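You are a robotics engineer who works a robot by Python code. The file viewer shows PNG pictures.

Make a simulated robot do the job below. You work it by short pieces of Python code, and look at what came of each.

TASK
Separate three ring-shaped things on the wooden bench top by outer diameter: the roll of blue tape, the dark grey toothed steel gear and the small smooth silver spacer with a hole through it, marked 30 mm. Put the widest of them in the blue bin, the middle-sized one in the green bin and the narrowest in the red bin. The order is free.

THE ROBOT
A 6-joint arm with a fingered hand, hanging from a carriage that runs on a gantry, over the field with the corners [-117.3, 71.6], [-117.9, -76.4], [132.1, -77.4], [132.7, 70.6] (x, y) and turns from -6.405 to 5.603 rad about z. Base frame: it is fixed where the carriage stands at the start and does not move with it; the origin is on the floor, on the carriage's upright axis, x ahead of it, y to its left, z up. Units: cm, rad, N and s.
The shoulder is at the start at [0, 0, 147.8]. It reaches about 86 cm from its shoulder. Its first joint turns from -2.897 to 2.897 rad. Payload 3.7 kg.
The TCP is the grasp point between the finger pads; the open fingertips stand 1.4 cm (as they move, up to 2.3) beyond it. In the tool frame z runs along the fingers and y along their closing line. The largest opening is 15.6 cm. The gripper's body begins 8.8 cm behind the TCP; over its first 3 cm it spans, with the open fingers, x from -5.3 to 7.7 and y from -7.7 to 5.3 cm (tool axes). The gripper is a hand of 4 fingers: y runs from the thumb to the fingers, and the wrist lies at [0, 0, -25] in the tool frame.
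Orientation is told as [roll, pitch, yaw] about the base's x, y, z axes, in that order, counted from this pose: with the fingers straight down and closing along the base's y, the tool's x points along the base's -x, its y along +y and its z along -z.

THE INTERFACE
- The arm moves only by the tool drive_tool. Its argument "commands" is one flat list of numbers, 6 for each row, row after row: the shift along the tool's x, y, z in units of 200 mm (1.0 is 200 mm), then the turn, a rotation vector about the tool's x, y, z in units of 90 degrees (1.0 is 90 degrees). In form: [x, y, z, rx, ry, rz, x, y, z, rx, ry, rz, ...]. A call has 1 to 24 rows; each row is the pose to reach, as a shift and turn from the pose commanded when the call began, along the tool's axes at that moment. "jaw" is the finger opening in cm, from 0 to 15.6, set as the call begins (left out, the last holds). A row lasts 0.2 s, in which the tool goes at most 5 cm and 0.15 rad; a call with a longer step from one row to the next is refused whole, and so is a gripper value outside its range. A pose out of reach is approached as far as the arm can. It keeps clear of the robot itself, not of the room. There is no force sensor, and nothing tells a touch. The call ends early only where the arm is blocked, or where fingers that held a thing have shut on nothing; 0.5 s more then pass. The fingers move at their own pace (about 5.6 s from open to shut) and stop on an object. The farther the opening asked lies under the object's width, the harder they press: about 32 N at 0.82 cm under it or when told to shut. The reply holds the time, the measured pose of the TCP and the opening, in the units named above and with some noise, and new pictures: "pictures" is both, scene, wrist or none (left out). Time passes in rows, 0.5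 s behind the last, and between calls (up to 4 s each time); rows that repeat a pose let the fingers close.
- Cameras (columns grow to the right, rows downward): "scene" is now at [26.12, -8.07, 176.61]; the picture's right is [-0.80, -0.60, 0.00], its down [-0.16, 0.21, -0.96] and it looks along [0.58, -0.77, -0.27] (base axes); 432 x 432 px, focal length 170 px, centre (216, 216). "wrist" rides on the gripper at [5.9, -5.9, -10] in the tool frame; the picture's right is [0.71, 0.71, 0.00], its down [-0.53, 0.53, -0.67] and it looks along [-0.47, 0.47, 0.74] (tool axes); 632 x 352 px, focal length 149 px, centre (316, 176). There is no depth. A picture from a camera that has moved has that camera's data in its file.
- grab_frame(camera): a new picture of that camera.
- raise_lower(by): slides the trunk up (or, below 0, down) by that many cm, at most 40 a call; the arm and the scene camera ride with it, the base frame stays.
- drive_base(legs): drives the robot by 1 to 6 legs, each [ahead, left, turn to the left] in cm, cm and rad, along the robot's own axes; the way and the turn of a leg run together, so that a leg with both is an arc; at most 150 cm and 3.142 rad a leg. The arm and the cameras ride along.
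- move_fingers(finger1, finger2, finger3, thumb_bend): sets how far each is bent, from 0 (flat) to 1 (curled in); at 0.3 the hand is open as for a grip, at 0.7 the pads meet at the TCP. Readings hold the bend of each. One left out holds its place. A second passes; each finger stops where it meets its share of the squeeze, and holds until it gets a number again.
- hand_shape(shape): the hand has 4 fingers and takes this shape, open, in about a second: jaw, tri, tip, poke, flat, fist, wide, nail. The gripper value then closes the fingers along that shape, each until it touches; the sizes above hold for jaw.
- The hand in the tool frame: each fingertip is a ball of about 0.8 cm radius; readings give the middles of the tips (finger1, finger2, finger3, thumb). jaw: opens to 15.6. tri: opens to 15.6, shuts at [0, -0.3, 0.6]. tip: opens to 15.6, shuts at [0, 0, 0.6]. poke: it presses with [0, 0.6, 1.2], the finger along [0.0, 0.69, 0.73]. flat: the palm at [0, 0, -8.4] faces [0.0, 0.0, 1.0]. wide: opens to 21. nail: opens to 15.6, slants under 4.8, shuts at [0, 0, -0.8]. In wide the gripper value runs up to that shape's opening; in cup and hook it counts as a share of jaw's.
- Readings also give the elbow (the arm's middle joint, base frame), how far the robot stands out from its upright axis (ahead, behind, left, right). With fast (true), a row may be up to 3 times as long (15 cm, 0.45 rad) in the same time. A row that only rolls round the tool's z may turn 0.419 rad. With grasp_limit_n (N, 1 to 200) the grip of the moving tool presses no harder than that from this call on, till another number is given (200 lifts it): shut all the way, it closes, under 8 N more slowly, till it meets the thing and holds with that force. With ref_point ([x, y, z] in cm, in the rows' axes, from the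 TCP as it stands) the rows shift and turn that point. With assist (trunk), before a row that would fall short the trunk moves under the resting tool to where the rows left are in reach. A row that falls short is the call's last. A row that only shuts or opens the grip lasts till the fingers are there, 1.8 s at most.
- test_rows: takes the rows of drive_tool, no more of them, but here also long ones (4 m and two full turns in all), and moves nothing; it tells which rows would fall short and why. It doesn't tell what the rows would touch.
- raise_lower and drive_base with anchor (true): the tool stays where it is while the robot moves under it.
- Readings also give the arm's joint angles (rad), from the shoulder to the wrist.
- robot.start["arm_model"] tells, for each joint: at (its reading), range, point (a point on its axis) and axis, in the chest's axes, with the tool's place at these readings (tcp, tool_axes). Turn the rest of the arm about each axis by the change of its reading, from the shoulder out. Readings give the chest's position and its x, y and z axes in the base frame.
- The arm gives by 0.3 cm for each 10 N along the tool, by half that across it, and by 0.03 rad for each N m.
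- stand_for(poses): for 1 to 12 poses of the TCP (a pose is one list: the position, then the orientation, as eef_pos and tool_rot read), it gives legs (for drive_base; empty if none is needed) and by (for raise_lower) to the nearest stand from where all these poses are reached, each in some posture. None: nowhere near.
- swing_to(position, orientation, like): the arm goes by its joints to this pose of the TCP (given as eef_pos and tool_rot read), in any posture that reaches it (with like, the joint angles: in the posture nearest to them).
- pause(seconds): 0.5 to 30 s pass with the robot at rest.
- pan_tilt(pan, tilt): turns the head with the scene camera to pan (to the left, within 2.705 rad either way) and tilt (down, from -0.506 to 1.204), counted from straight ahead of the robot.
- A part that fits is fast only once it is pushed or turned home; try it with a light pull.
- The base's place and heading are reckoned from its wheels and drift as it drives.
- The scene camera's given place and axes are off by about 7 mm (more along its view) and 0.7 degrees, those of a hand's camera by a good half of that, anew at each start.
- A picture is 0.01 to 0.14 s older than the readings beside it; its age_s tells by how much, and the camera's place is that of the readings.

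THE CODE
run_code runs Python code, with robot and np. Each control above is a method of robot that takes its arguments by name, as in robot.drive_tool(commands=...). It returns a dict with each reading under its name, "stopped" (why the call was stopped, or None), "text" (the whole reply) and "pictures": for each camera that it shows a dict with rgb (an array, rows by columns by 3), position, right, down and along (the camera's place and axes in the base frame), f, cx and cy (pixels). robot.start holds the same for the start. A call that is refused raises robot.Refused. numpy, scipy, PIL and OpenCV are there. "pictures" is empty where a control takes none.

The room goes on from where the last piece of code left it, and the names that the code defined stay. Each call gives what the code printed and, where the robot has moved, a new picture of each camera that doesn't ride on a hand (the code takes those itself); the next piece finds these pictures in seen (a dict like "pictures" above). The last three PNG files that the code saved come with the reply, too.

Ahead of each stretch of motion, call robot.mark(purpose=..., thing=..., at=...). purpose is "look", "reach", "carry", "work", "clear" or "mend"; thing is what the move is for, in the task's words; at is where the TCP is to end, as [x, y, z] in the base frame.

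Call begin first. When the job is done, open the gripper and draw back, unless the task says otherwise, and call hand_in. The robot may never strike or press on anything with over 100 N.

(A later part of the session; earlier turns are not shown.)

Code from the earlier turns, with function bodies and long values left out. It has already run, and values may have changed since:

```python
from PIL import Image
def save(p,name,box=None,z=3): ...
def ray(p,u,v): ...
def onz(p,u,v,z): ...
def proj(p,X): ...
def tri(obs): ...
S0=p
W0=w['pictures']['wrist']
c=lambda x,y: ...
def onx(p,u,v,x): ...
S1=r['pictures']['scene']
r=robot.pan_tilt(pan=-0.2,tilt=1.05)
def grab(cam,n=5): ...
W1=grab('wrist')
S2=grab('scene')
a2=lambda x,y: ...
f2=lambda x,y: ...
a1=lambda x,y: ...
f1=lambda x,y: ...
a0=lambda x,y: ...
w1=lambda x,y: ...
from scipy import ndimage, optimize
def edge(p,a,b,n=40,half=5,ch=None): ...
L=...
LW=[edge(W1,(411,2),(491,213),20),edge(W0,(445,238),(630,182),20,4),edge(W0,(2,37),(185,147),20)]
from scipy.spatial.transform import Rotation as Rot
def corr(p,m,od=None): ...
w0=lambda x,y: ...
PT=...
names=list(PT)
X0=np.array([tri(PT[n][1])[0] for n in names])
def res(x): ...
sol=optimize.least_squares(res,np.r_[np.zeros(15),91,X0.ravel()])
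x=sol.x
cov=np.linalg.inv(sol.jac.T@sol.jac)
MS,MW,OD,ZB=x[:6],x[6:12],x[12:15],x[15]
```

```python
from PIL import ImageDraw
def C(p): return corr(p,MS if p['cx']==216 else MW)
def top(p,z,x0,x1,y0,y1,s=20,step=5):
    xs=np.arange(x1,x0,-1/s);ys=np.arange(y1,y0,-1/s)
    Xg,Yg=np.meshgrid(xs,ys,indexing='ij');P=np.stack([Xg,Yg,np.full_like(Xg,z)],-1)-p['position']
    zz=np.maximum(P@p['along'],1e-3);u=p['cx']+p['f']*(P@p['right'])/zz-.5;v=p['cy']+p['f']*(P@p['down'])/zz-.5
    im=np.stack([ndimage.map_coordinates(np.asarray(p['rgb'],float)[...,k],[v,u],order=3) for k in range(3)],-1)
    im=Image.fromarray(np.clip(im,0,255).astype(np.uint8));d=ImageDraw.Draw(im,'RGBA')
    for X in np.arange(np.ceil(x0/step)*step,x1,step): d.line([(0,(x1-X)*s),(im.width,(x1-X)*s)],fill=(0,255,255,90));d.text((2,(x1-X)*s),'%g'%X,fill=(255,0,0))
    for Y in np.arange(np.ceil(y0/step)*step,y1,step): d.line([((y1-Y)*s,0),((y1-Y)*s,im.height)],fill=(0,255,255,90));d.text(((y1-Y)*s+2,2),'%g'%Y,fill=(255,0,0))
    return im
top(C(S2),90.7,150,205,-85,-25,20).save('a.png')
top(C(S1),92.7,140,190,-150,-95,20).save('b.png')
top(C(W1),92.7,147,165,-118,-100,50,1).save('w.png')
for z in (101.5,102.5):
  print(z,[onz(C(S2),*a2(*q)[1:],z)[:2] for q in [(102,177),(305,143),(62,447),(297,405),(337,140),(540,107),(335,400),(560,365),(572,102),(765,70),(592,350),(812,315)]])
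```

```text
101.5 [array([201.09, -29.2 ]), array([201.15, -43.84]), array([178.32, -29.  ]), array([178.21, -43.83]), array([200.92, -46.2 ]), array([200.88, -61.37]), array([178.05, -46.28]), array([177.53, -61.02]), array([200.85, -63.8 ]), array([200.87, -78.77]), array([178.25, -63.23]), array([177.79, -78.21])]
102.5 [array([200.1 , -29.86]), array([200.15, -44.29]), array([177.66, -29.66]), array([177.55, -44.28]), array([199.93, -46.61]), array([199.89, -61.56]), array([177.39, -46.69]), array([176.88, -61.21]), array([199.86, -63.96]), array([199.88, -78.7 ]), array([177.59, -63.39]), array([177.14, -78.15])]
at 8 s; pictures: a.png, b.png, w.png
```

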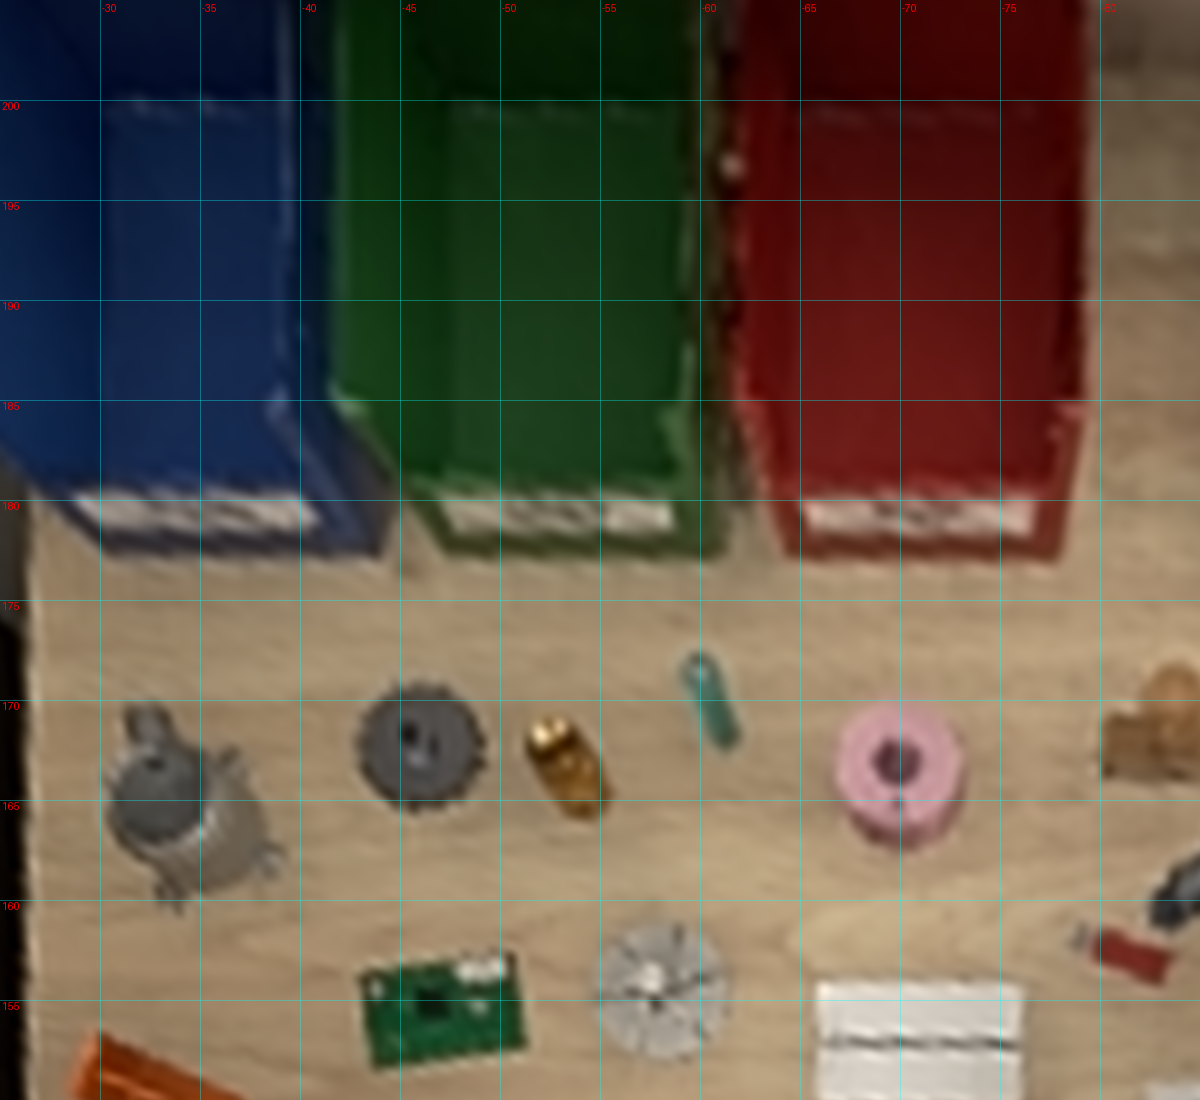

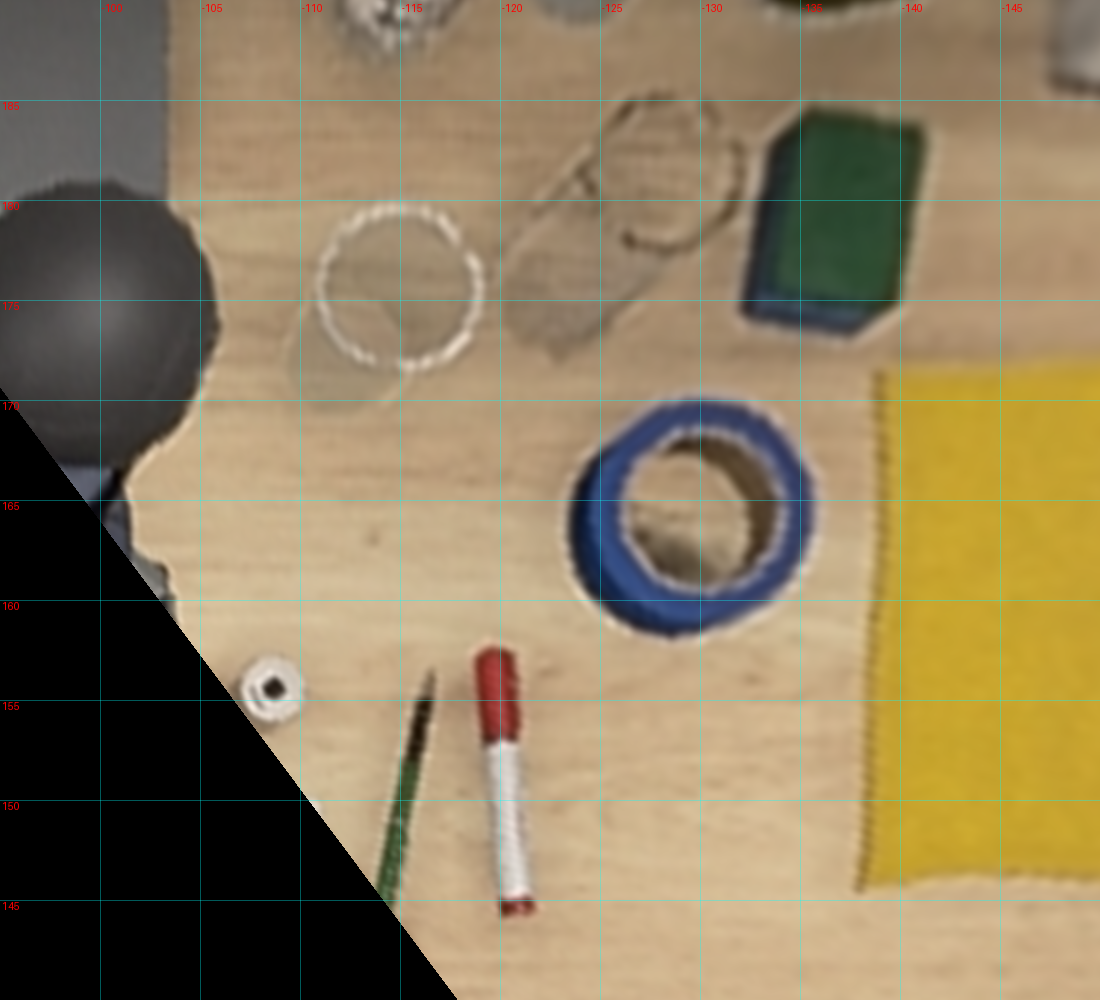

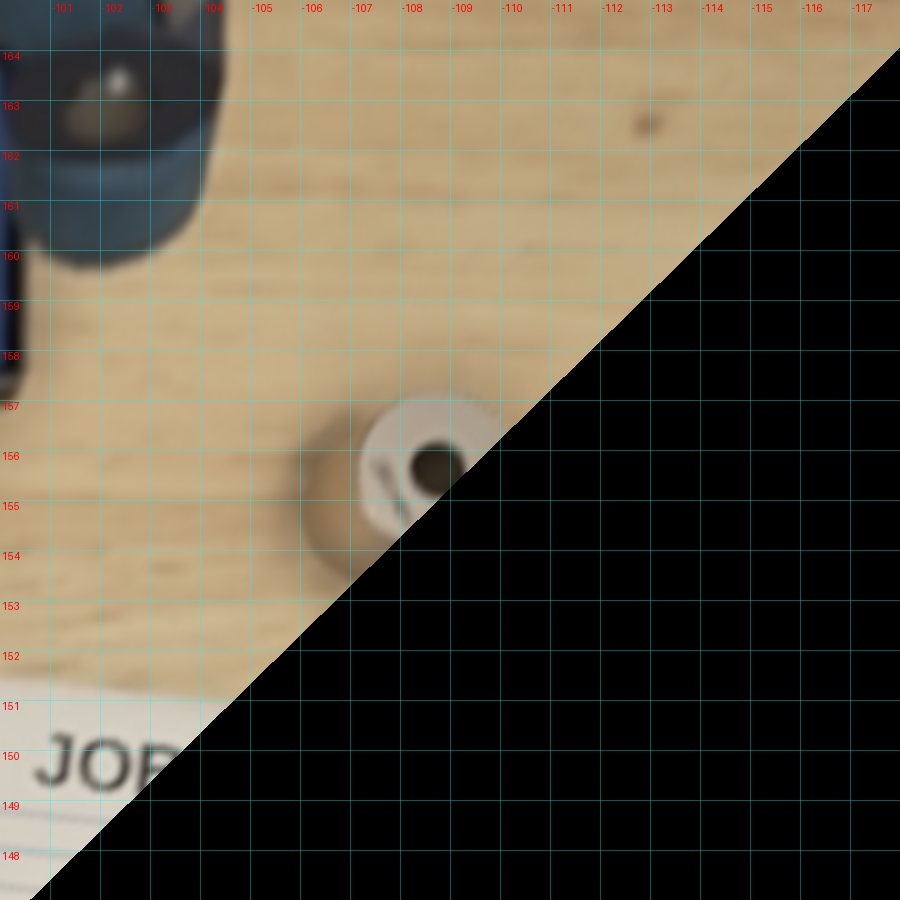

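```python
AM=robot.start['arm_model'];R0=np.diag([-1.,1,-1])
def Rof(rpy): return Rot.from_euler('xyz',rpy).as_matrix()@R0
def rpy(R): return Rot.from_matrix(R@R0).as_euler('xyz')
def fk(q):
    R=np.eye(3);t=np.zeros(3);pts=[]
    for i in range(7):
        a=np.array(AM['axis'][i]);P=np.array(AM['point'][i]);pts.append(R@P+t)
        if np.linalg.norm(a)<.5: continue
        Ri=Rot.from_rotvec(a/np.linalg.norm(a)*(q[i]-AM['at'][i])).as_matrix()
        t=t+R@(P-Ri@P);R=R@Ri
    return R@np.array(AM['tcp'])+t,R@np.array(AM['tool_axes']).T,pts
IDX=[0,1,3,4,5,6];LO=np.array(AM['range'])[IDX,0];HI=np.array(AM['range'])[IDX,1]
def ik(P,R,chest,head=0,q0=None):
    Z=Rot.from_rotvec([0,0,head]).as_matrix();Pl=Z.T@(np.array(P,float)-chest);Rl=Z.T@R
    def full(x): q=np.zeros(7);q[IDX]=x;return q
    def f(x):
        p_,R_,_=fk(full(x));return np.r_[p_-Pl,30*Rot.from_matrix(R_@Rl.T).as_rotvec()]
    x0=np.clip(np.array(AM['at'] if q0 is None else q0)[IDX],LO+1e-3,HI-1e-3)
    s_=optimize.least_squares(f,x0,bounds=(LO,HI));q=full(s_.x)
    return q,round(float(np.linalg.norm(s_.fun)),2),Z@fk(q)[2][3]+chest
def ori(yaw,tilt=0,az=0):
    # fingers lean by tilt toward azimuth az (degrees)
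    a=np.radians(az);ax=np.array([np.sin(a),-np.cos(a),0])
    return Rot.from_rotvec(ax*np.radians(tilt)).as_matrix()@Rof([0,0,np.radians(yaw)])
print(ori(0,10,0)[:,2])
for n,P,R,ch in [('sp',[155.6,-108.8,92],ori(-45),[116,-77,147.85]),('sp',[155.6,-108.8,92],ori(-45),[116,-77,141]),('sp up',[155.6,-108.8,105],ori(-45),[116,-77,141]),
  ('red',[186,-71,92.5],ori(-45),[131.5,-77,141]),('red up',[186,-71,106],ori(-45),[131.5,-77,141]),
  ('tape',[164.6,-130.2,92],ori(-103,7,-58),[131.8,-77,126]),('tape',[164.6,-130.2,92],ori(-103,10,-58),[131.8,-77,132]),('tape',[164.6,-130.2,92],ori(-103,15,-58),[131.8,-77,138]),
  ('blue',[188,-37,92.5],ori(-45,7,0),[131.5,-37,135])]:
    print(n,*ik(P,R,np.array(ch)))
print(robot.stand_for(poses=[[164.6,-130.2,92,*rpy(ori(-103,8,-58))]])['text'])
```

```text
[ 0.17  0.   -0.98]
sp [ 0.68  0.73  0.    0.68  0.   -1.41 -1.46] 0.0 [135.6  -92.74 124.78]
sp [ 0.68  0.68  0.    1.04  0.   -1.71 -1.46] 0.0 [134.71 -92.02 116.75]
sp up [ 0.68  0.82  0.    1.2   0.   -2.01 -1.46] 2.52 [137.15 -93.99 120.31]
red [-0.11  0.88  0.    0.65 -0.   -1.53 -0.68] 0.0 [159.76 -73.89 122.14]
red up [-0.11  0.92  0.    1.07  0.   -1.99 -0.68] 0.0 [160.5  -73.81 123.31]
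tape [ 1.02  1.17  0.    0.55  0.02 -1.61 -0.81] 0.0 [ 148.99 -104.78  116.14]
tape [ 1.02  1.07  0.    0.56 -0.01 -1.45 -0.78] 0.0 [ 148.25 -103.79  118.75]
tape [ 1.02  0.95  0.    0.56 -0.01 -1.25 -0.79] 0.0 [ 147.35 -102.3   121.21]
blue [ 0.    0.8   0.    1.02  0.   -1.71 -0.79] 0.0 [158.37 -37.   113.97]
legs: None
by: None
at 8 s; pictures: scene
```

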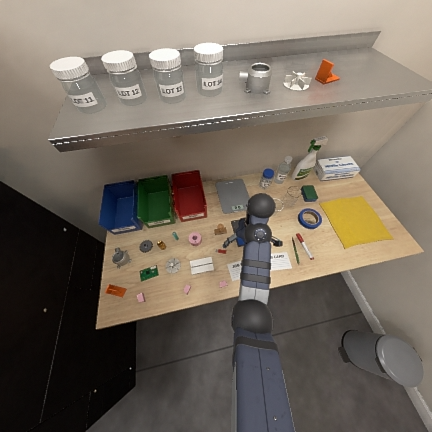

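```python
for t in (8,12,16,20,25,30):
    print(t,robot.stand_for(poses=[[164.6,-130.2,92,*rpy(ori(-103,t,-58))]])['text'].replace('\n',' '))
for P,R in [([155.6,-108.8,92],ori(-45)),([186,-71,92.5],ori(-45)),([188,-37,92.5],ori(-45)),([167.7,-46,92],ori(-45))]:
    print(P,robot.stand_for(poses=[[*P,*rpy(R)]])['text'].replace('\n',' '))
print(r.keys())
```

```text
8 legs: None by: None
12 legs: [[25.78, -3.88, 0.0]] by: -30.0
16 legs: [[25.78, -3.88, 0.0]] by: -30.0
20 legs: [[25.78, -3.88, 0.0]] by: -30.0
25 legs: [[25.78, -3.88, 0.0]] by: -30.0
30 legs: [[25.78, -3.88, 0.0]] by: -30.0
[155.6, -108.8, 92] legs: [[22.5, 0.0, 0.0]] by: -10.0
[186, -71, 92.5] legs: [[25.75, -0.11, 0.0]] by: -20.0
[188, -37, 92.5] legs: [[25.46, 29.89, 0.0]] by: -20.0
[167.7, -46, 92] legs: [[22.5, 7.5, 0.0]] by: -10.0
dict_keys(['stopped', 'text', 't', 'eef_pos', 'tool_rot', 'finger_gap', 'shape', 'bend', 'fingertips', 'joint angles', 'elbow', 'trunk travel left (down, up)', 'robot x, y, heading', 'stands out', 'chest position', 'chest axes', 'head pan, tilt', 'pictures'])
at 8 s; pictures: scene
```

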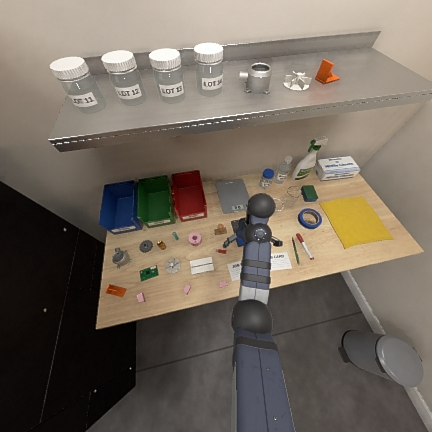

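```python
def show(r):
    global cur
    cur=r
    for k in ('stopped','t','eef_pos','tool_rot','finger_gap','fingertips','joint angles','elbow','robot x, y, heading','chest position'): print(k,r.get(k))
def leg(x,y,h):
    x0,y0,h0=cur['robot x, y, heading'];th=h-h0
    d=np.array([[np.cos(h0),np.sin(h0)],[-np.sin(h0),np.cos(h0)]])@[x-x0,y-y0]
    if abs(th)>1e-3:
        d=np.linalg.solve(np.array([[np.sin(th),-(1-np.cos(th))],[1-np.cos(th),np.sin(th)]])/th,d)
    return [float(d[0]),float(d[1]),float(th)]
from scipy.spatial.transform import Slerp
def plan(way,v=3.0,w=0.11,blend=3.0,nmin=2,start=None):
    """rows for a smooth path through way=[(P,R),...] from the present pose"""
    P0,Rc=(np.array(cur['eef_pos']),Rof(cur['tool_rot'])) if start is None else start
    Ps=[P0]+[np.array(a,float) for a,_ in way];Rs=[Rc]+[b for _,b in way]
    seg=[max(np.linalg.norm(Ps[i+1]-Ps[i])/v,Rot.from_matrix(Rs[i+1]@Rs[i].T).magnitude()/w,1e-3) for i in range(len(way))]
    T=np.r_[0,np.cumsum(seg)];u=np.linspace(0,T[-1],600)
    PP=np.stack([np.interp(u,T,np.array(Ps)[:,k]) for k in range(3)],1)
    RV=(Rot.from_matrix(Rc.T)*Slerp(T,Rot.from_matrix(Rs))(np.clip(u,0,T[-1]))).as_rotvec()
    D=np.c_[PP,RV]
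    if len(way)>1:
        k=int(min(250,max(1,blend/v/T[-1]*600)));E=np.pad(D,((k,k),(0,0)),mode='reflect',reflect_type='odd')
        D=ndimage.uniform_filter1d(E,2*k+1,axis=0)[k:-k]
    n=max(nmin,int(np.ceil(T[-1]+2)));sp=np.minimum(1,np.minimum(np.arange(1,n+1),np.arange(n,0,-1))/3);f=np.cumsum(sp)/sp.sum()
    Q=np.stack([np.interp(f*T[-1],u,D[:,k]) for k in range(6)],1)
    rows=np.c_[(Q[:,:3]-P0)@Rc/20,Q[:,3:]/(np.pi/2)]
    return rows,[(q[:3],Rc@Rot.from_rotvec(q[3:]).as_matrix()) for q in Q]
def go(way,v=3.0,w=0.11,blend=3.0,nmin=2,**kw):
    rows,_=plan(way,v,w,blend,nmin)
    r=robot.drive_tool(commands=[float(a) for a in rows.ravel()],**kw);show(r)
    if r['stopped']: print(r['text'])
    return r
def test(way,**kw):
    rows,_=plan(way,**kw);print(len(rows),robot.test_rows(commands=[float(a) for a in rows.ravel()])['text'])
cur=r
robot.mark(purpose='reach',thing='the silver spacer',at=[155.6,-108.3,107])
r=robot.drive_base(legs=[leg(116.3,-76.3,-0.325)]);show(r)
W2=grab('wrist');S3=grab('scene');save(W2,'w.png',None,2.5);save(S3,'a.png',None,3)
```

```text
stopped None
t 9.6
eef_pos [156.09, -108.08, 106.92]
tool_rot [0.0, 0.0, -0.323]
finger_gap 15.61
fingertips [[8.62, 0.05, 0.61], [0.01, 8.59, 0.59], [-8.57, 0.06, 0.64], [0.06, -8.64, 0.61]]
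joint angles [0.346, 0.716, 0.0, 1.267, 0.002, -1.983, -1.918]
elbow [135.95, -92.0, 124.59]
robot x, y, heading [116.28, -76.66, -0.328]
chest position [116.28, -76.62, 147.82]
at 10 s; pictures: scene, w.png, a.png
```

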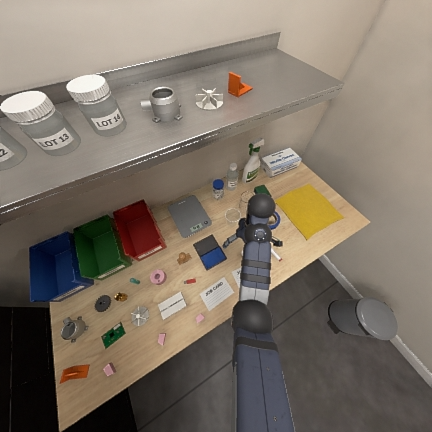

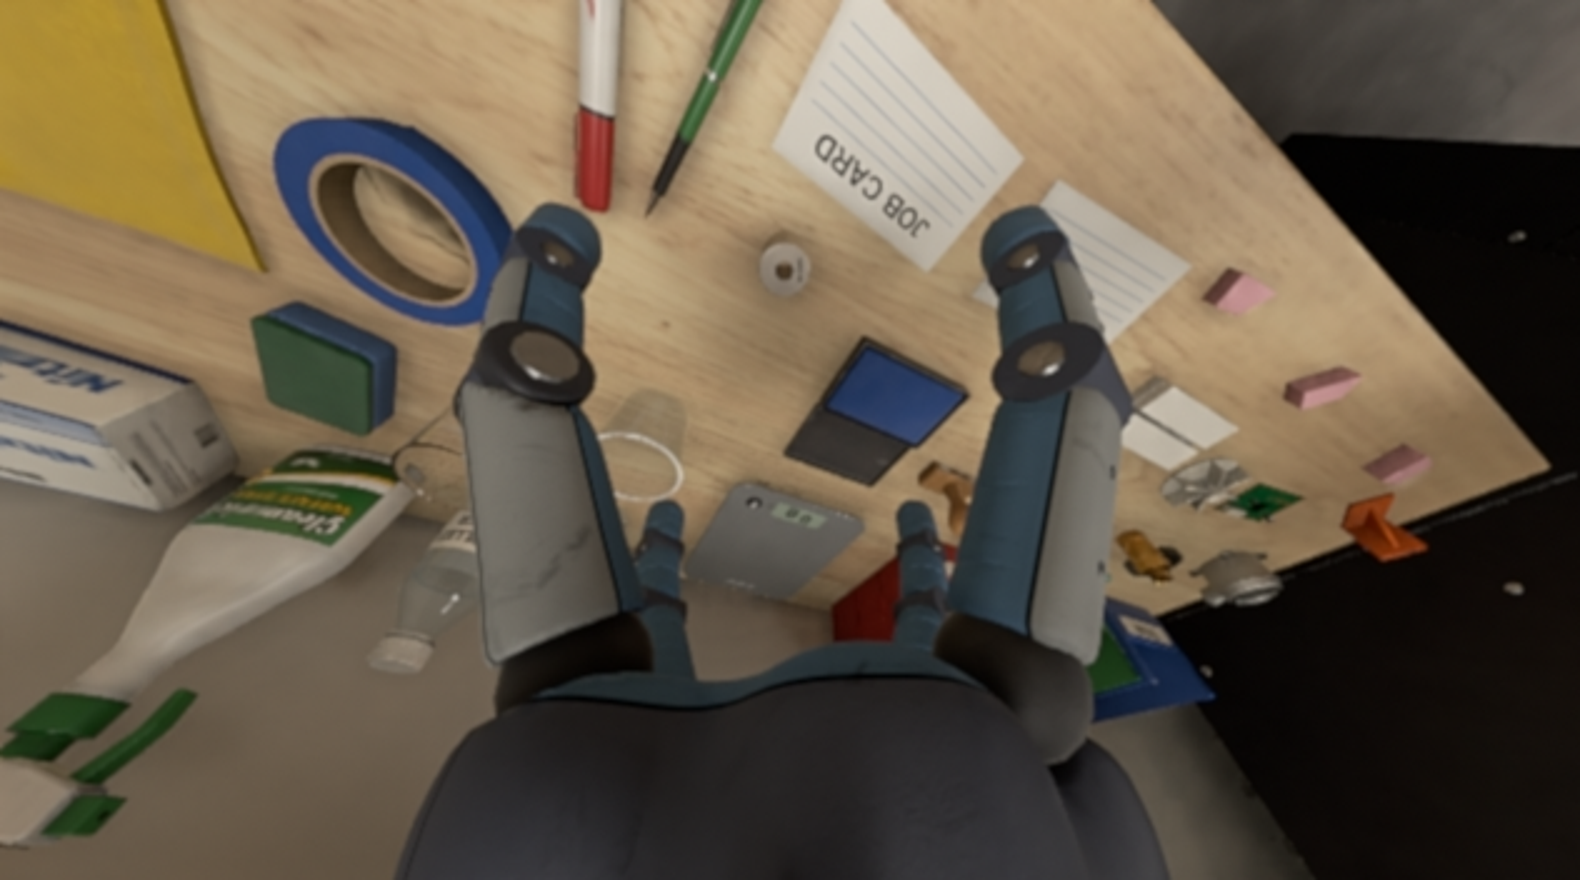

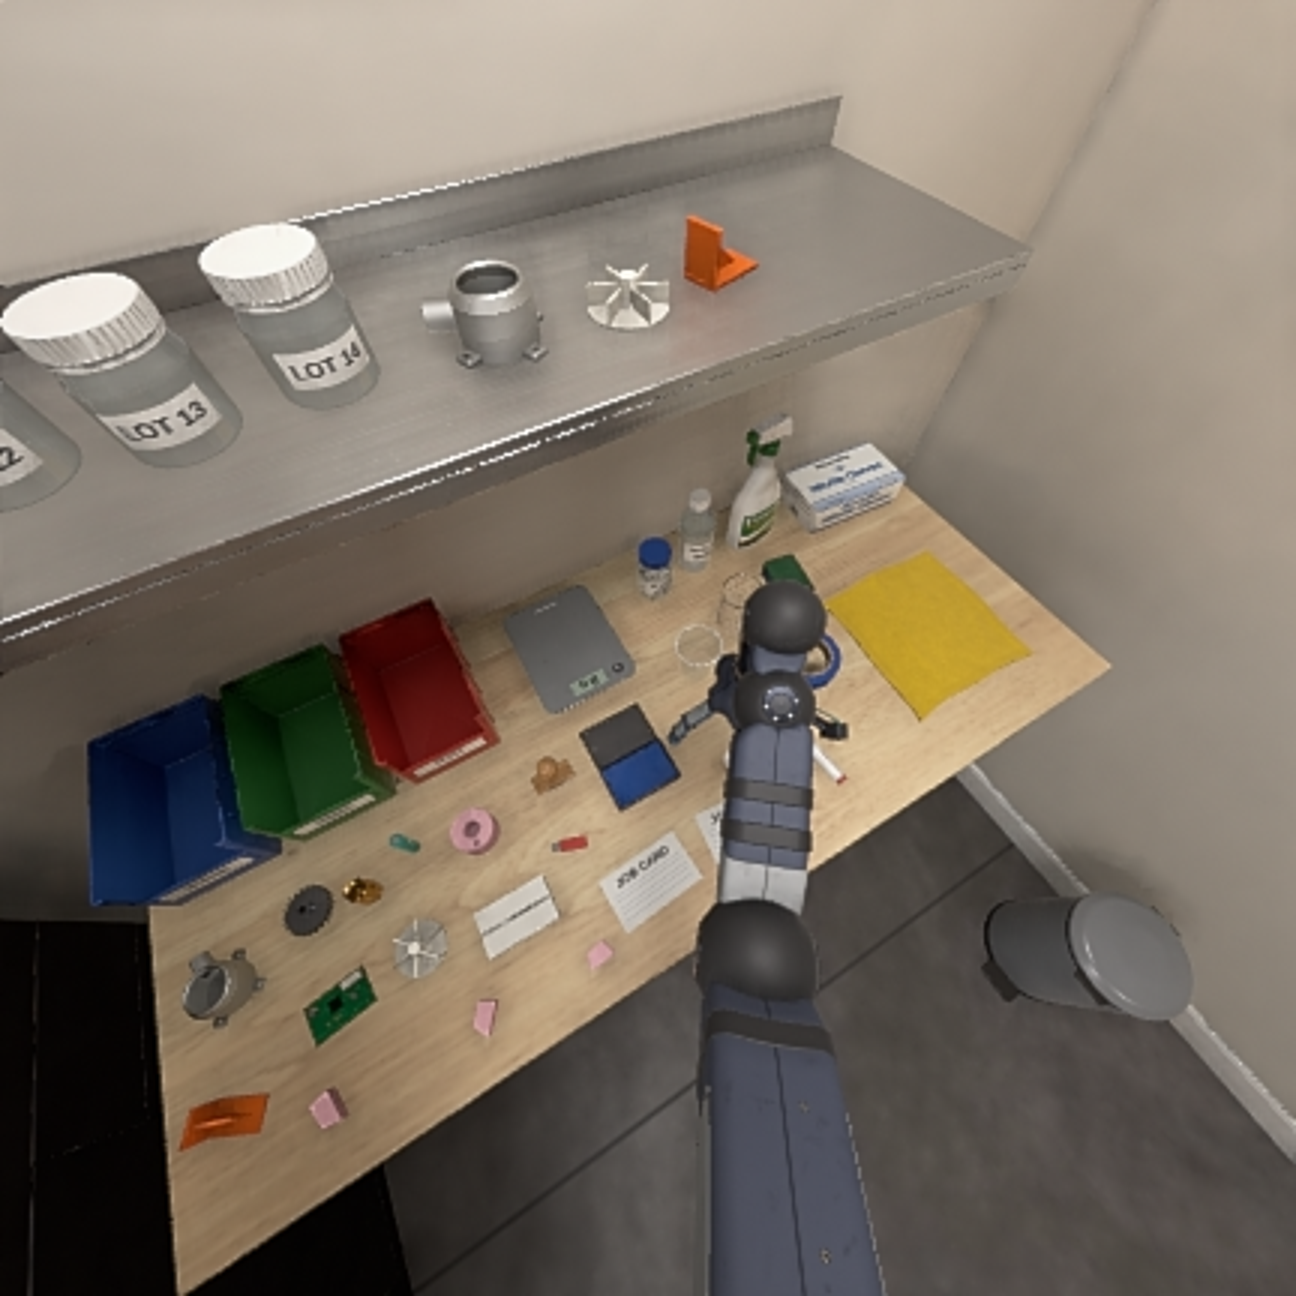

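```python
w2=lambda x,y:(W2,x/2.5,y/2.5)
f3=lambda x,y:(S3,x/3,y/3)
W2.update(cam='w',st=2);S3.update(cam='s',st=2)
def add(n,h,*o):
    if n not in PT: PT[n]=(h,[])
    PT[n][1].extend(o)
add('corner',0,w2(1550,466));add('corner2',0,f3(1111,665))
add('card',0,f3(599,884));add('card2',0,w1(763,187),w2(973,295),f3(671,831));add('card3',0,w1(855,53),w2(1059,179),f3(703,878));add('card4',0,w2(1190,267),f3(628,932))
add('cardB',0,w1(709,131),w2(928,271),f3(695,815))
add('spacer',None,w2(785,271));add('knot',0,w2(665,324));add('cloth2',.2,w2(267,272),f3(827,603));add('cloth1',.2,f3(921,718));add('cloth3',.2,f3(1031,652));add('cloth4',.2,f3(927,550))
add('usb',.7,f3(574,843));add('pink',None,f3(472,829));add('redFR',0,f3(499,741));add('greenFR',0,f3(395,791));add('teal',None,f3(395,840))
add('pad1',1,w1(760,323),w2(969,394),f3(621,810));add('pad2',1,w1(632,203),w2(864,338),f3(680,773));add('shelfBR',None,f3(840,97))
def bundle(ref):
    global MS,MW,ZB,XS,ODS
    names=list(PT);X0=np.array([tri(PT[n][1])[0] for n in names])
    pics={id(o[0]):o[0] for n in names for o in PT[n][1]};sts=sorted({q['st'] for q in pics.values()});k0=13+3*len(sts)
    def res(x):
        ms,mw,zb=x[:6],x[6:12],x[12];od=dict(zip(sts,x[13:k0].reshape(-1,3)));X=x[k0:].reshape(-1,3);out=[]
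        Cc={}
        for i,q in pics.items():
            o=od[q['st']];cen=np.array([0,0]) if q['st']==0 else np.array([120,-75])
            Cc[i]=corr(q,ms if q['cam']=='s' else mw,[o[0]+o[2]*cen[1],o[1]-o[2]*cen[0],o[2]])
        for n,P in zip(names,X):
            h,ob=PT[n]
            for q,u,v in ob: out+=list((proj(Cc[id(q)],P)-[u,v])/(0.5 if q['cam']=='s' else 0.7))
            if h is not None: out.append((P[2]-zb-h)/(0.05 if h==0 else .3))
        out+=list(ms/[.5,.5,.8,.01,.01,.01])+list(mw/[.25,.25,.4,.006,.006,.006])
        for s_ in sts: out+=list(od[s_]/([.001,.001,.00001] if s_==ref else [1.5,1.5,.015] if s_==0 else [.4,.4,.006]))
        return np.array(out)
    sol=optimize.least_squares(res,np.r_[np.zeros(12),90,np.zeros(3*len(sts)),X0.ravel()],loss='soft_l1',f_scale=2);x=sol.x
    sd=np.sqrt(np.diag(np.linalg.inv(sol.jac.T@sol.jac)))
    MS,MW,ZB=x[:6],x[6:12],x[12];XS=dict(zip(names,x[k0:].reshape(-1,3)));ODS=x[13:k0].reshape(-1,3)
    print('cost',sol.cost,len(sol.fun)-len(x),'MS',x[:3],x[3:6]*57.3,'MW',x[6:9],x[9:12]*57.3,'sd',sd[6:9],'ZB',ZB,sd[12]);print(ODS*[1,1,57.3])
bundle(2)
for n in ('spacer','tape','gear','redFR','redFL','greenFR','blueFL'):print(n,XS[n])
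top(C(W2),XS['spacer'][2],145,180,-142,-100,30,5).save('a.png')
save(W2,'w.png',(294,85,334,125),16)
```

```text
cost 62.934844293939484 117 MS [-0.36  0.15 -0.2 ] [-0.58 -0.62  0.14] MW [-0.11 -0.03 -0.41] [-0.24  0.13 -0.19] sd [0.19 0.23 0.3 ] ZB 89.55024881129624 0.44838648074703646
[[ 0.1   0.94 -0.28]
 [-0.01 -0.04  0.03]
 [ 0.   -0.    0.  ]]
spacer [ 155.41 -108.72   92.62]
tape [ 164.54 -130.11   92.44]
gear [167.44 -45.95  91.27]
redFR [177.77 -77.74  89.56]
redFL [177.44 -64.26  89.57]
greenFR [178.17 -60.66  89.56]
blueFL [177.68 -29.76  89.56]
at 10 s; pictures: a.png, w.png
```

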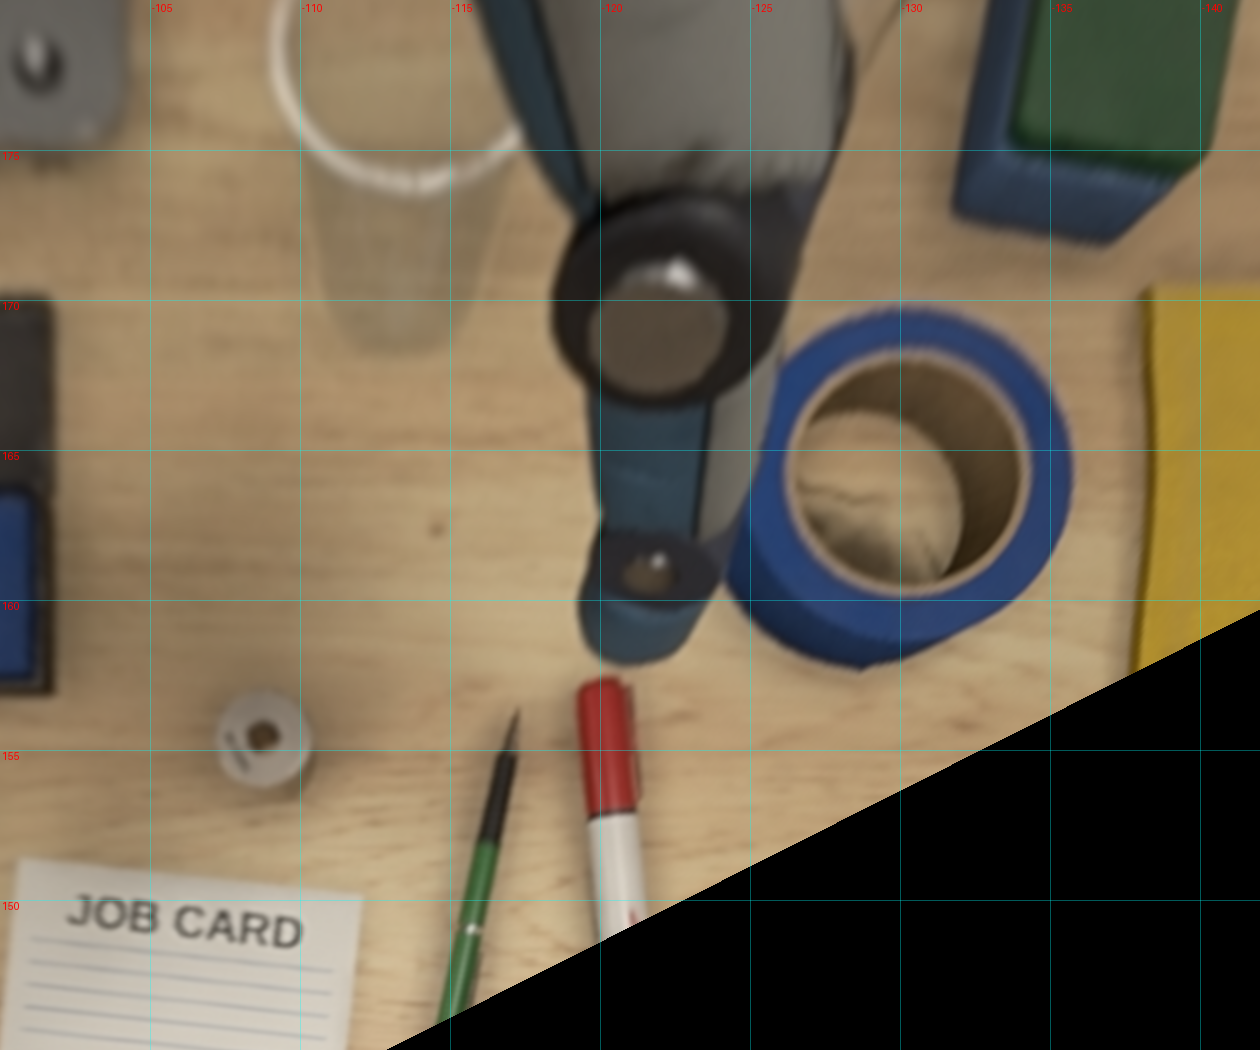

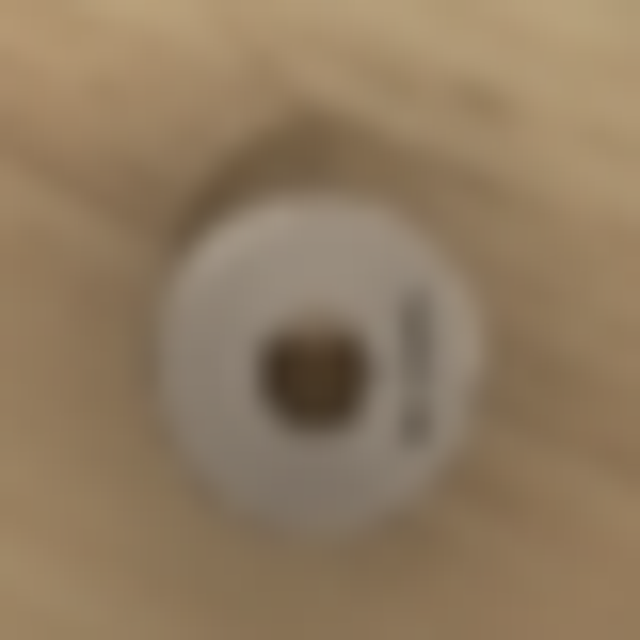

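```python
test([([155.4,-108.7,97],ori(-45)),([155.4,-108.7,92.2],ori(-45))])
robot.mark(purpose='reach',thing='the silver spacer',at=[155.4,-108.7,92.4])
go([([155.4,-108.7,97],ori(-45))],v=0.9,w=0.05,jaw=6.0)
W3=grab('wrist');W3.update(cam='w',st=2);save(W3,'w.png',None,2.5)
top(C(W3),92.6,148,163,-116,-101,50,1).save('a.png')
```

```text
8 every row is in reach
fingertips at the last pose, as now bent (base frame): [[149.2, -102.5, 91.6], [161.4, -102.5, 91.6], [161.4, -114.7, 91.6], [149.2, -114.7, 91.6]]
stopped None
t 12.8
eef_pos [155.32, -108.66, 96.98]
tool_rot [-0.002, -0.002, -0.784]
finger_gap 5.98
fingertips [[3.81, -0.04, 0.66], [0.04, 3.81, 0.58], [-3.86, 0.02, 0.54], [-0.02, -3.82, 0.64]]
joint angles [0.365, 0.667, 0.0, 0.984, -0.016, -1.651, -1.459]
elbow [134.63, -91.83, 123.59]
robot x, y, heading [116.31, -76.67, -0.328]
chest position [116.32, -76.63, 147.82]
at 13 s; pictures: scene, w.png, a.png
```

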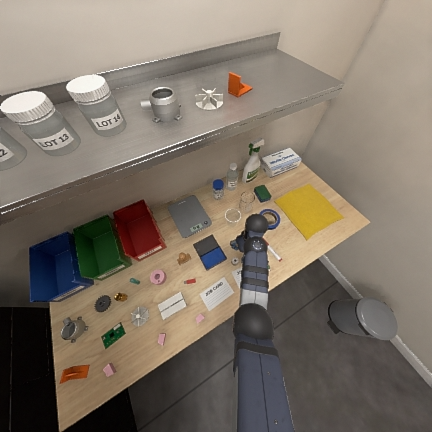

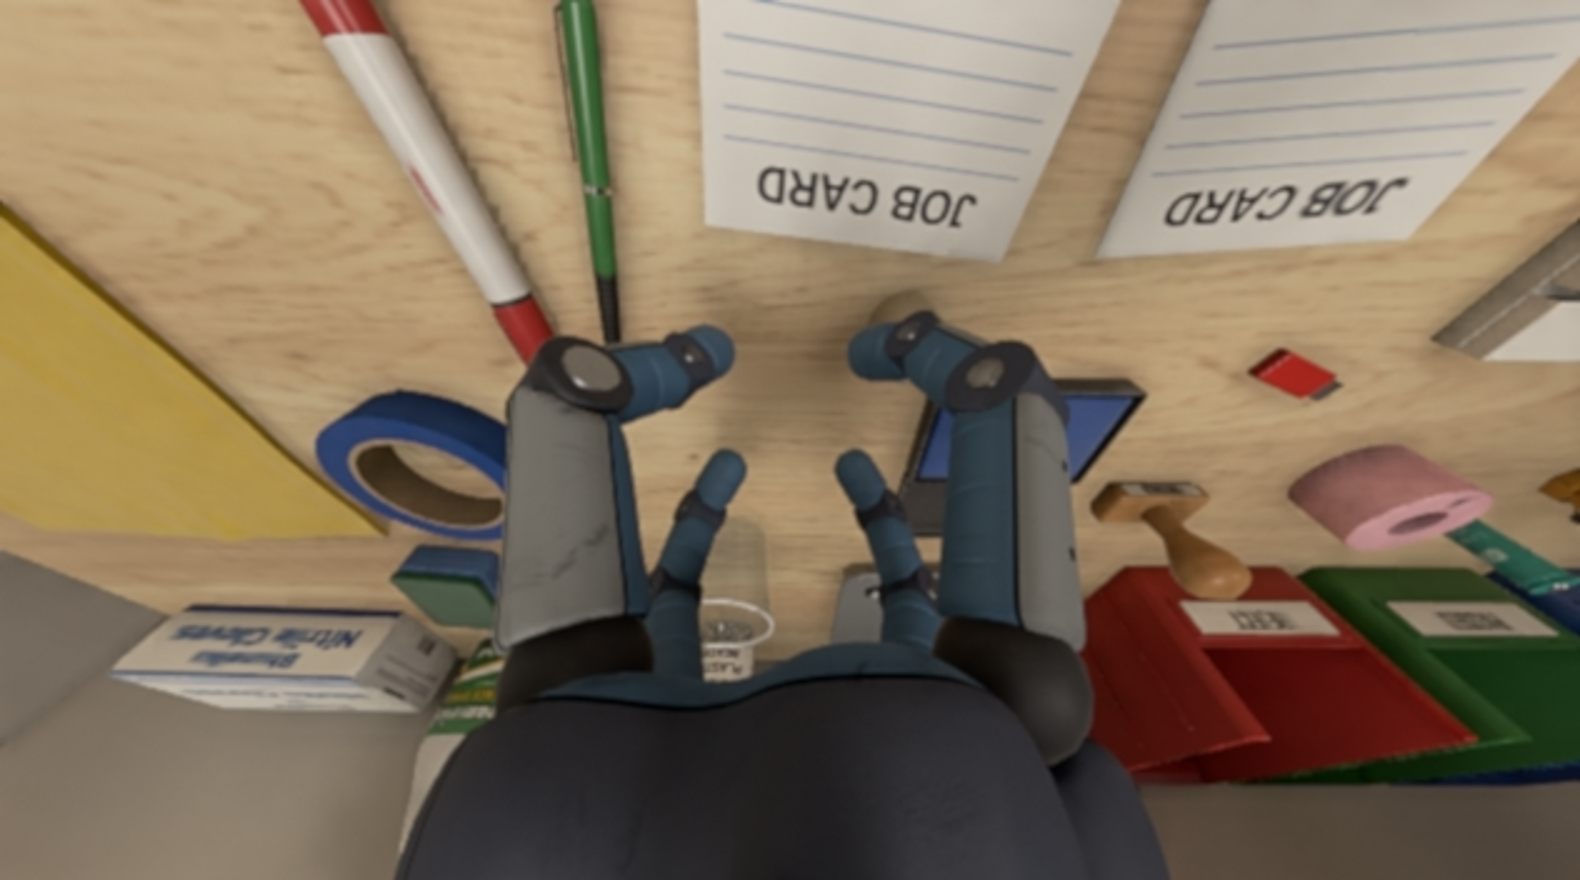

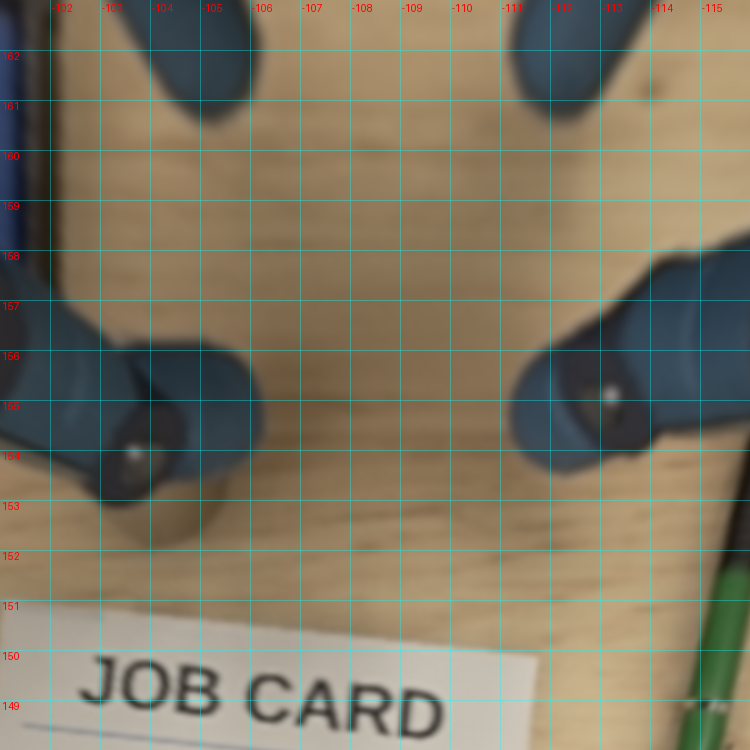

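```python
S4=grab('scene');S4.update(cam='s',st=2);W3b=grab('wrist')
top(C(S4),92.6,145,170,-118,-92,36,1).save('a.png')
top(C(W3b),ZB,148,163,-112,-97,50,1).save('b.png')
save(W3b,'w.png',(320,100,410,170),12)
print(np.abs(W3b['rgb']-W3['rgb'])[110:160,340:390].mean())
```

```text
0.7901066666666668
at 13 s; pictures: a.png, b.png, w.png
```

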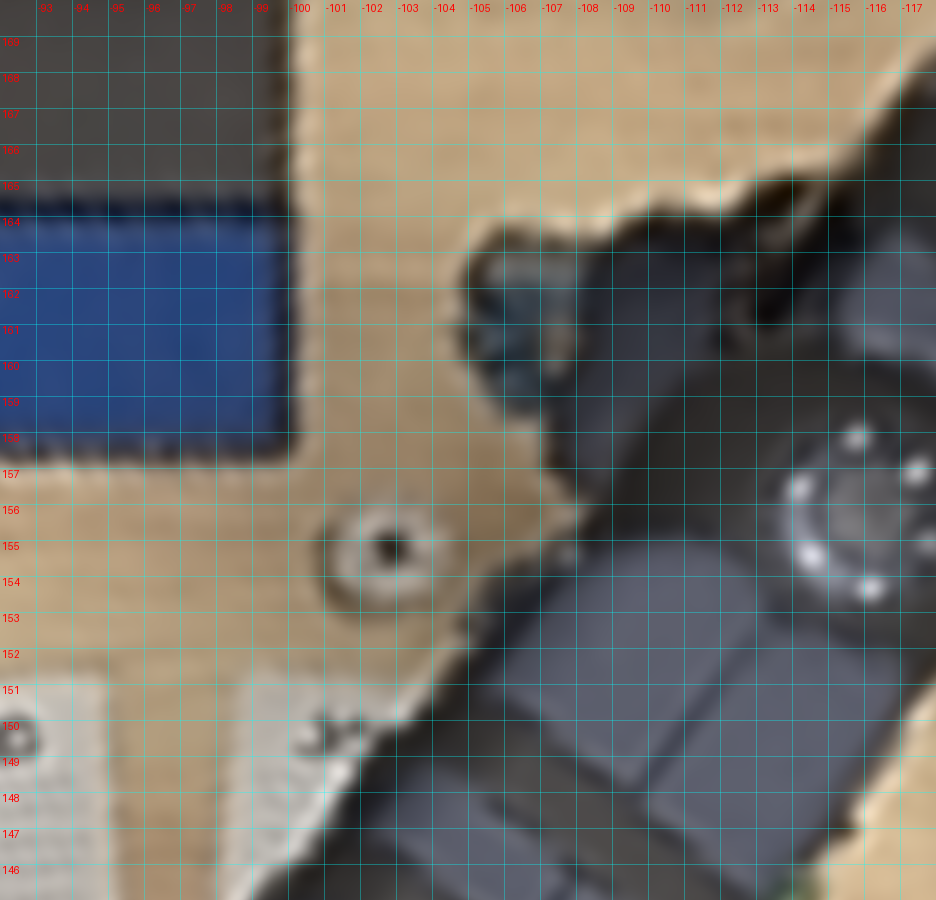

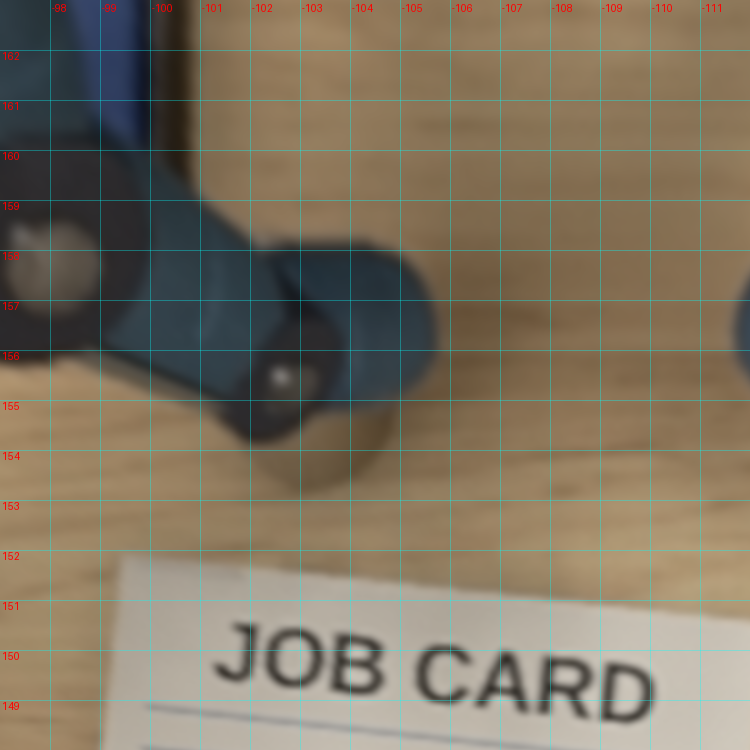

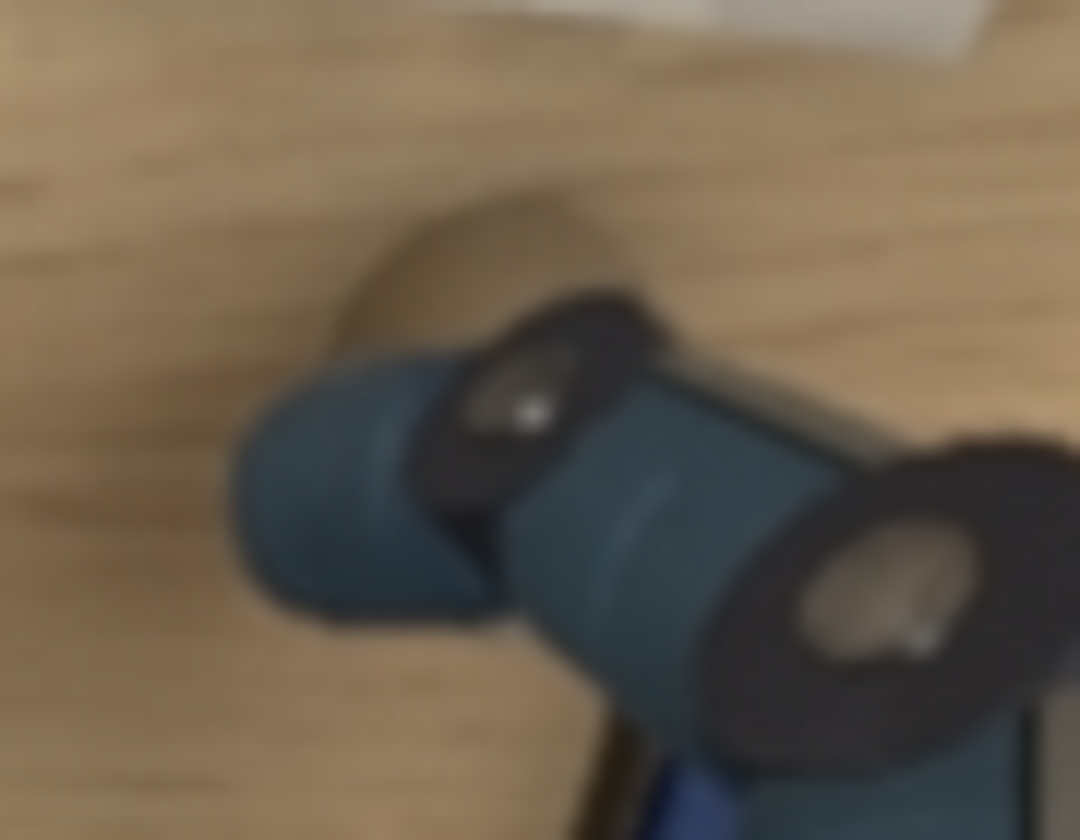

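```python
w3=lambda x,y:(W3,x/2.5,y/2.5)
add('cardB',0,w3(1001,262));add('cardB2',0,w2(773,147),w3(706,225));add('card2',0,w3(1096,259));add('card',0,w3(1408,238));add('knot',0,w3(692,457));add('cloth2',.2,w3(388,535));add('pink',None,w3(1421,521));add('pad1',1,w3(1147,393));add('redFR',0,w3(1124,568));add('redFL',0,w3(1281,568))
bundle(2)
print(XS['spacer'],XS['pad1'],XS['pad2'])
robot.mark(purpose='reach',thing='the silver spacer',at=[154.8,-103.1,92])
go([([154.8,-103.1,95.6],ori(-30))],v=1.6,w=0.08,jaw=5.2)
W4=grab('wrist');W4.update(cam='w',st=2);save(W4,'w.png',None,2.5)
top(C(W4),ZB+3,148,163,-111,-96,50,1).save('a.png')
```

```text
cost 70.36785532620331 137 MS [0.01 0.25 0.06] [-0.59 -0.49  0.22] MW [-0.14 -0.15 -0.8 ] [-0.14  0.   -0.11] sd [0.12 0.2  0.22] ZB 89.98674398604038 0.36851281707949735
[[ 0.76  0.29 -0.17]
 [-0.05 -0.08  0.05]
 [-0.    0.    0.  ]]
[ 155.03 -108.99   93.04] [157.48 -90.24  91.25] [ 157.49 -100.93   90.7 ]
stopped None
t 14.5
eef_pos [154.82, -103.2, 95.54]
tool_rot [0.003, 0.001, -0.528]
finger_gap 5.35
fingertips [[3.39, 0.0, 0.72], [0.03, 3.38, 0.64], [-3.45, 0.04, 0.57], [0.06, -3.44, 0.61]]
joint angles [0.278, 0.522, 0.0, 1.197, 0.019, -1.723, -1.663]
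elbow [132.6, -88.3, 120.26]
robot x, y, heading [116.32, -76.67, -0.328]
chest position [116.32, -76.63, 147.82]
at 14 s; pictures: scene, w.png, a.png
```

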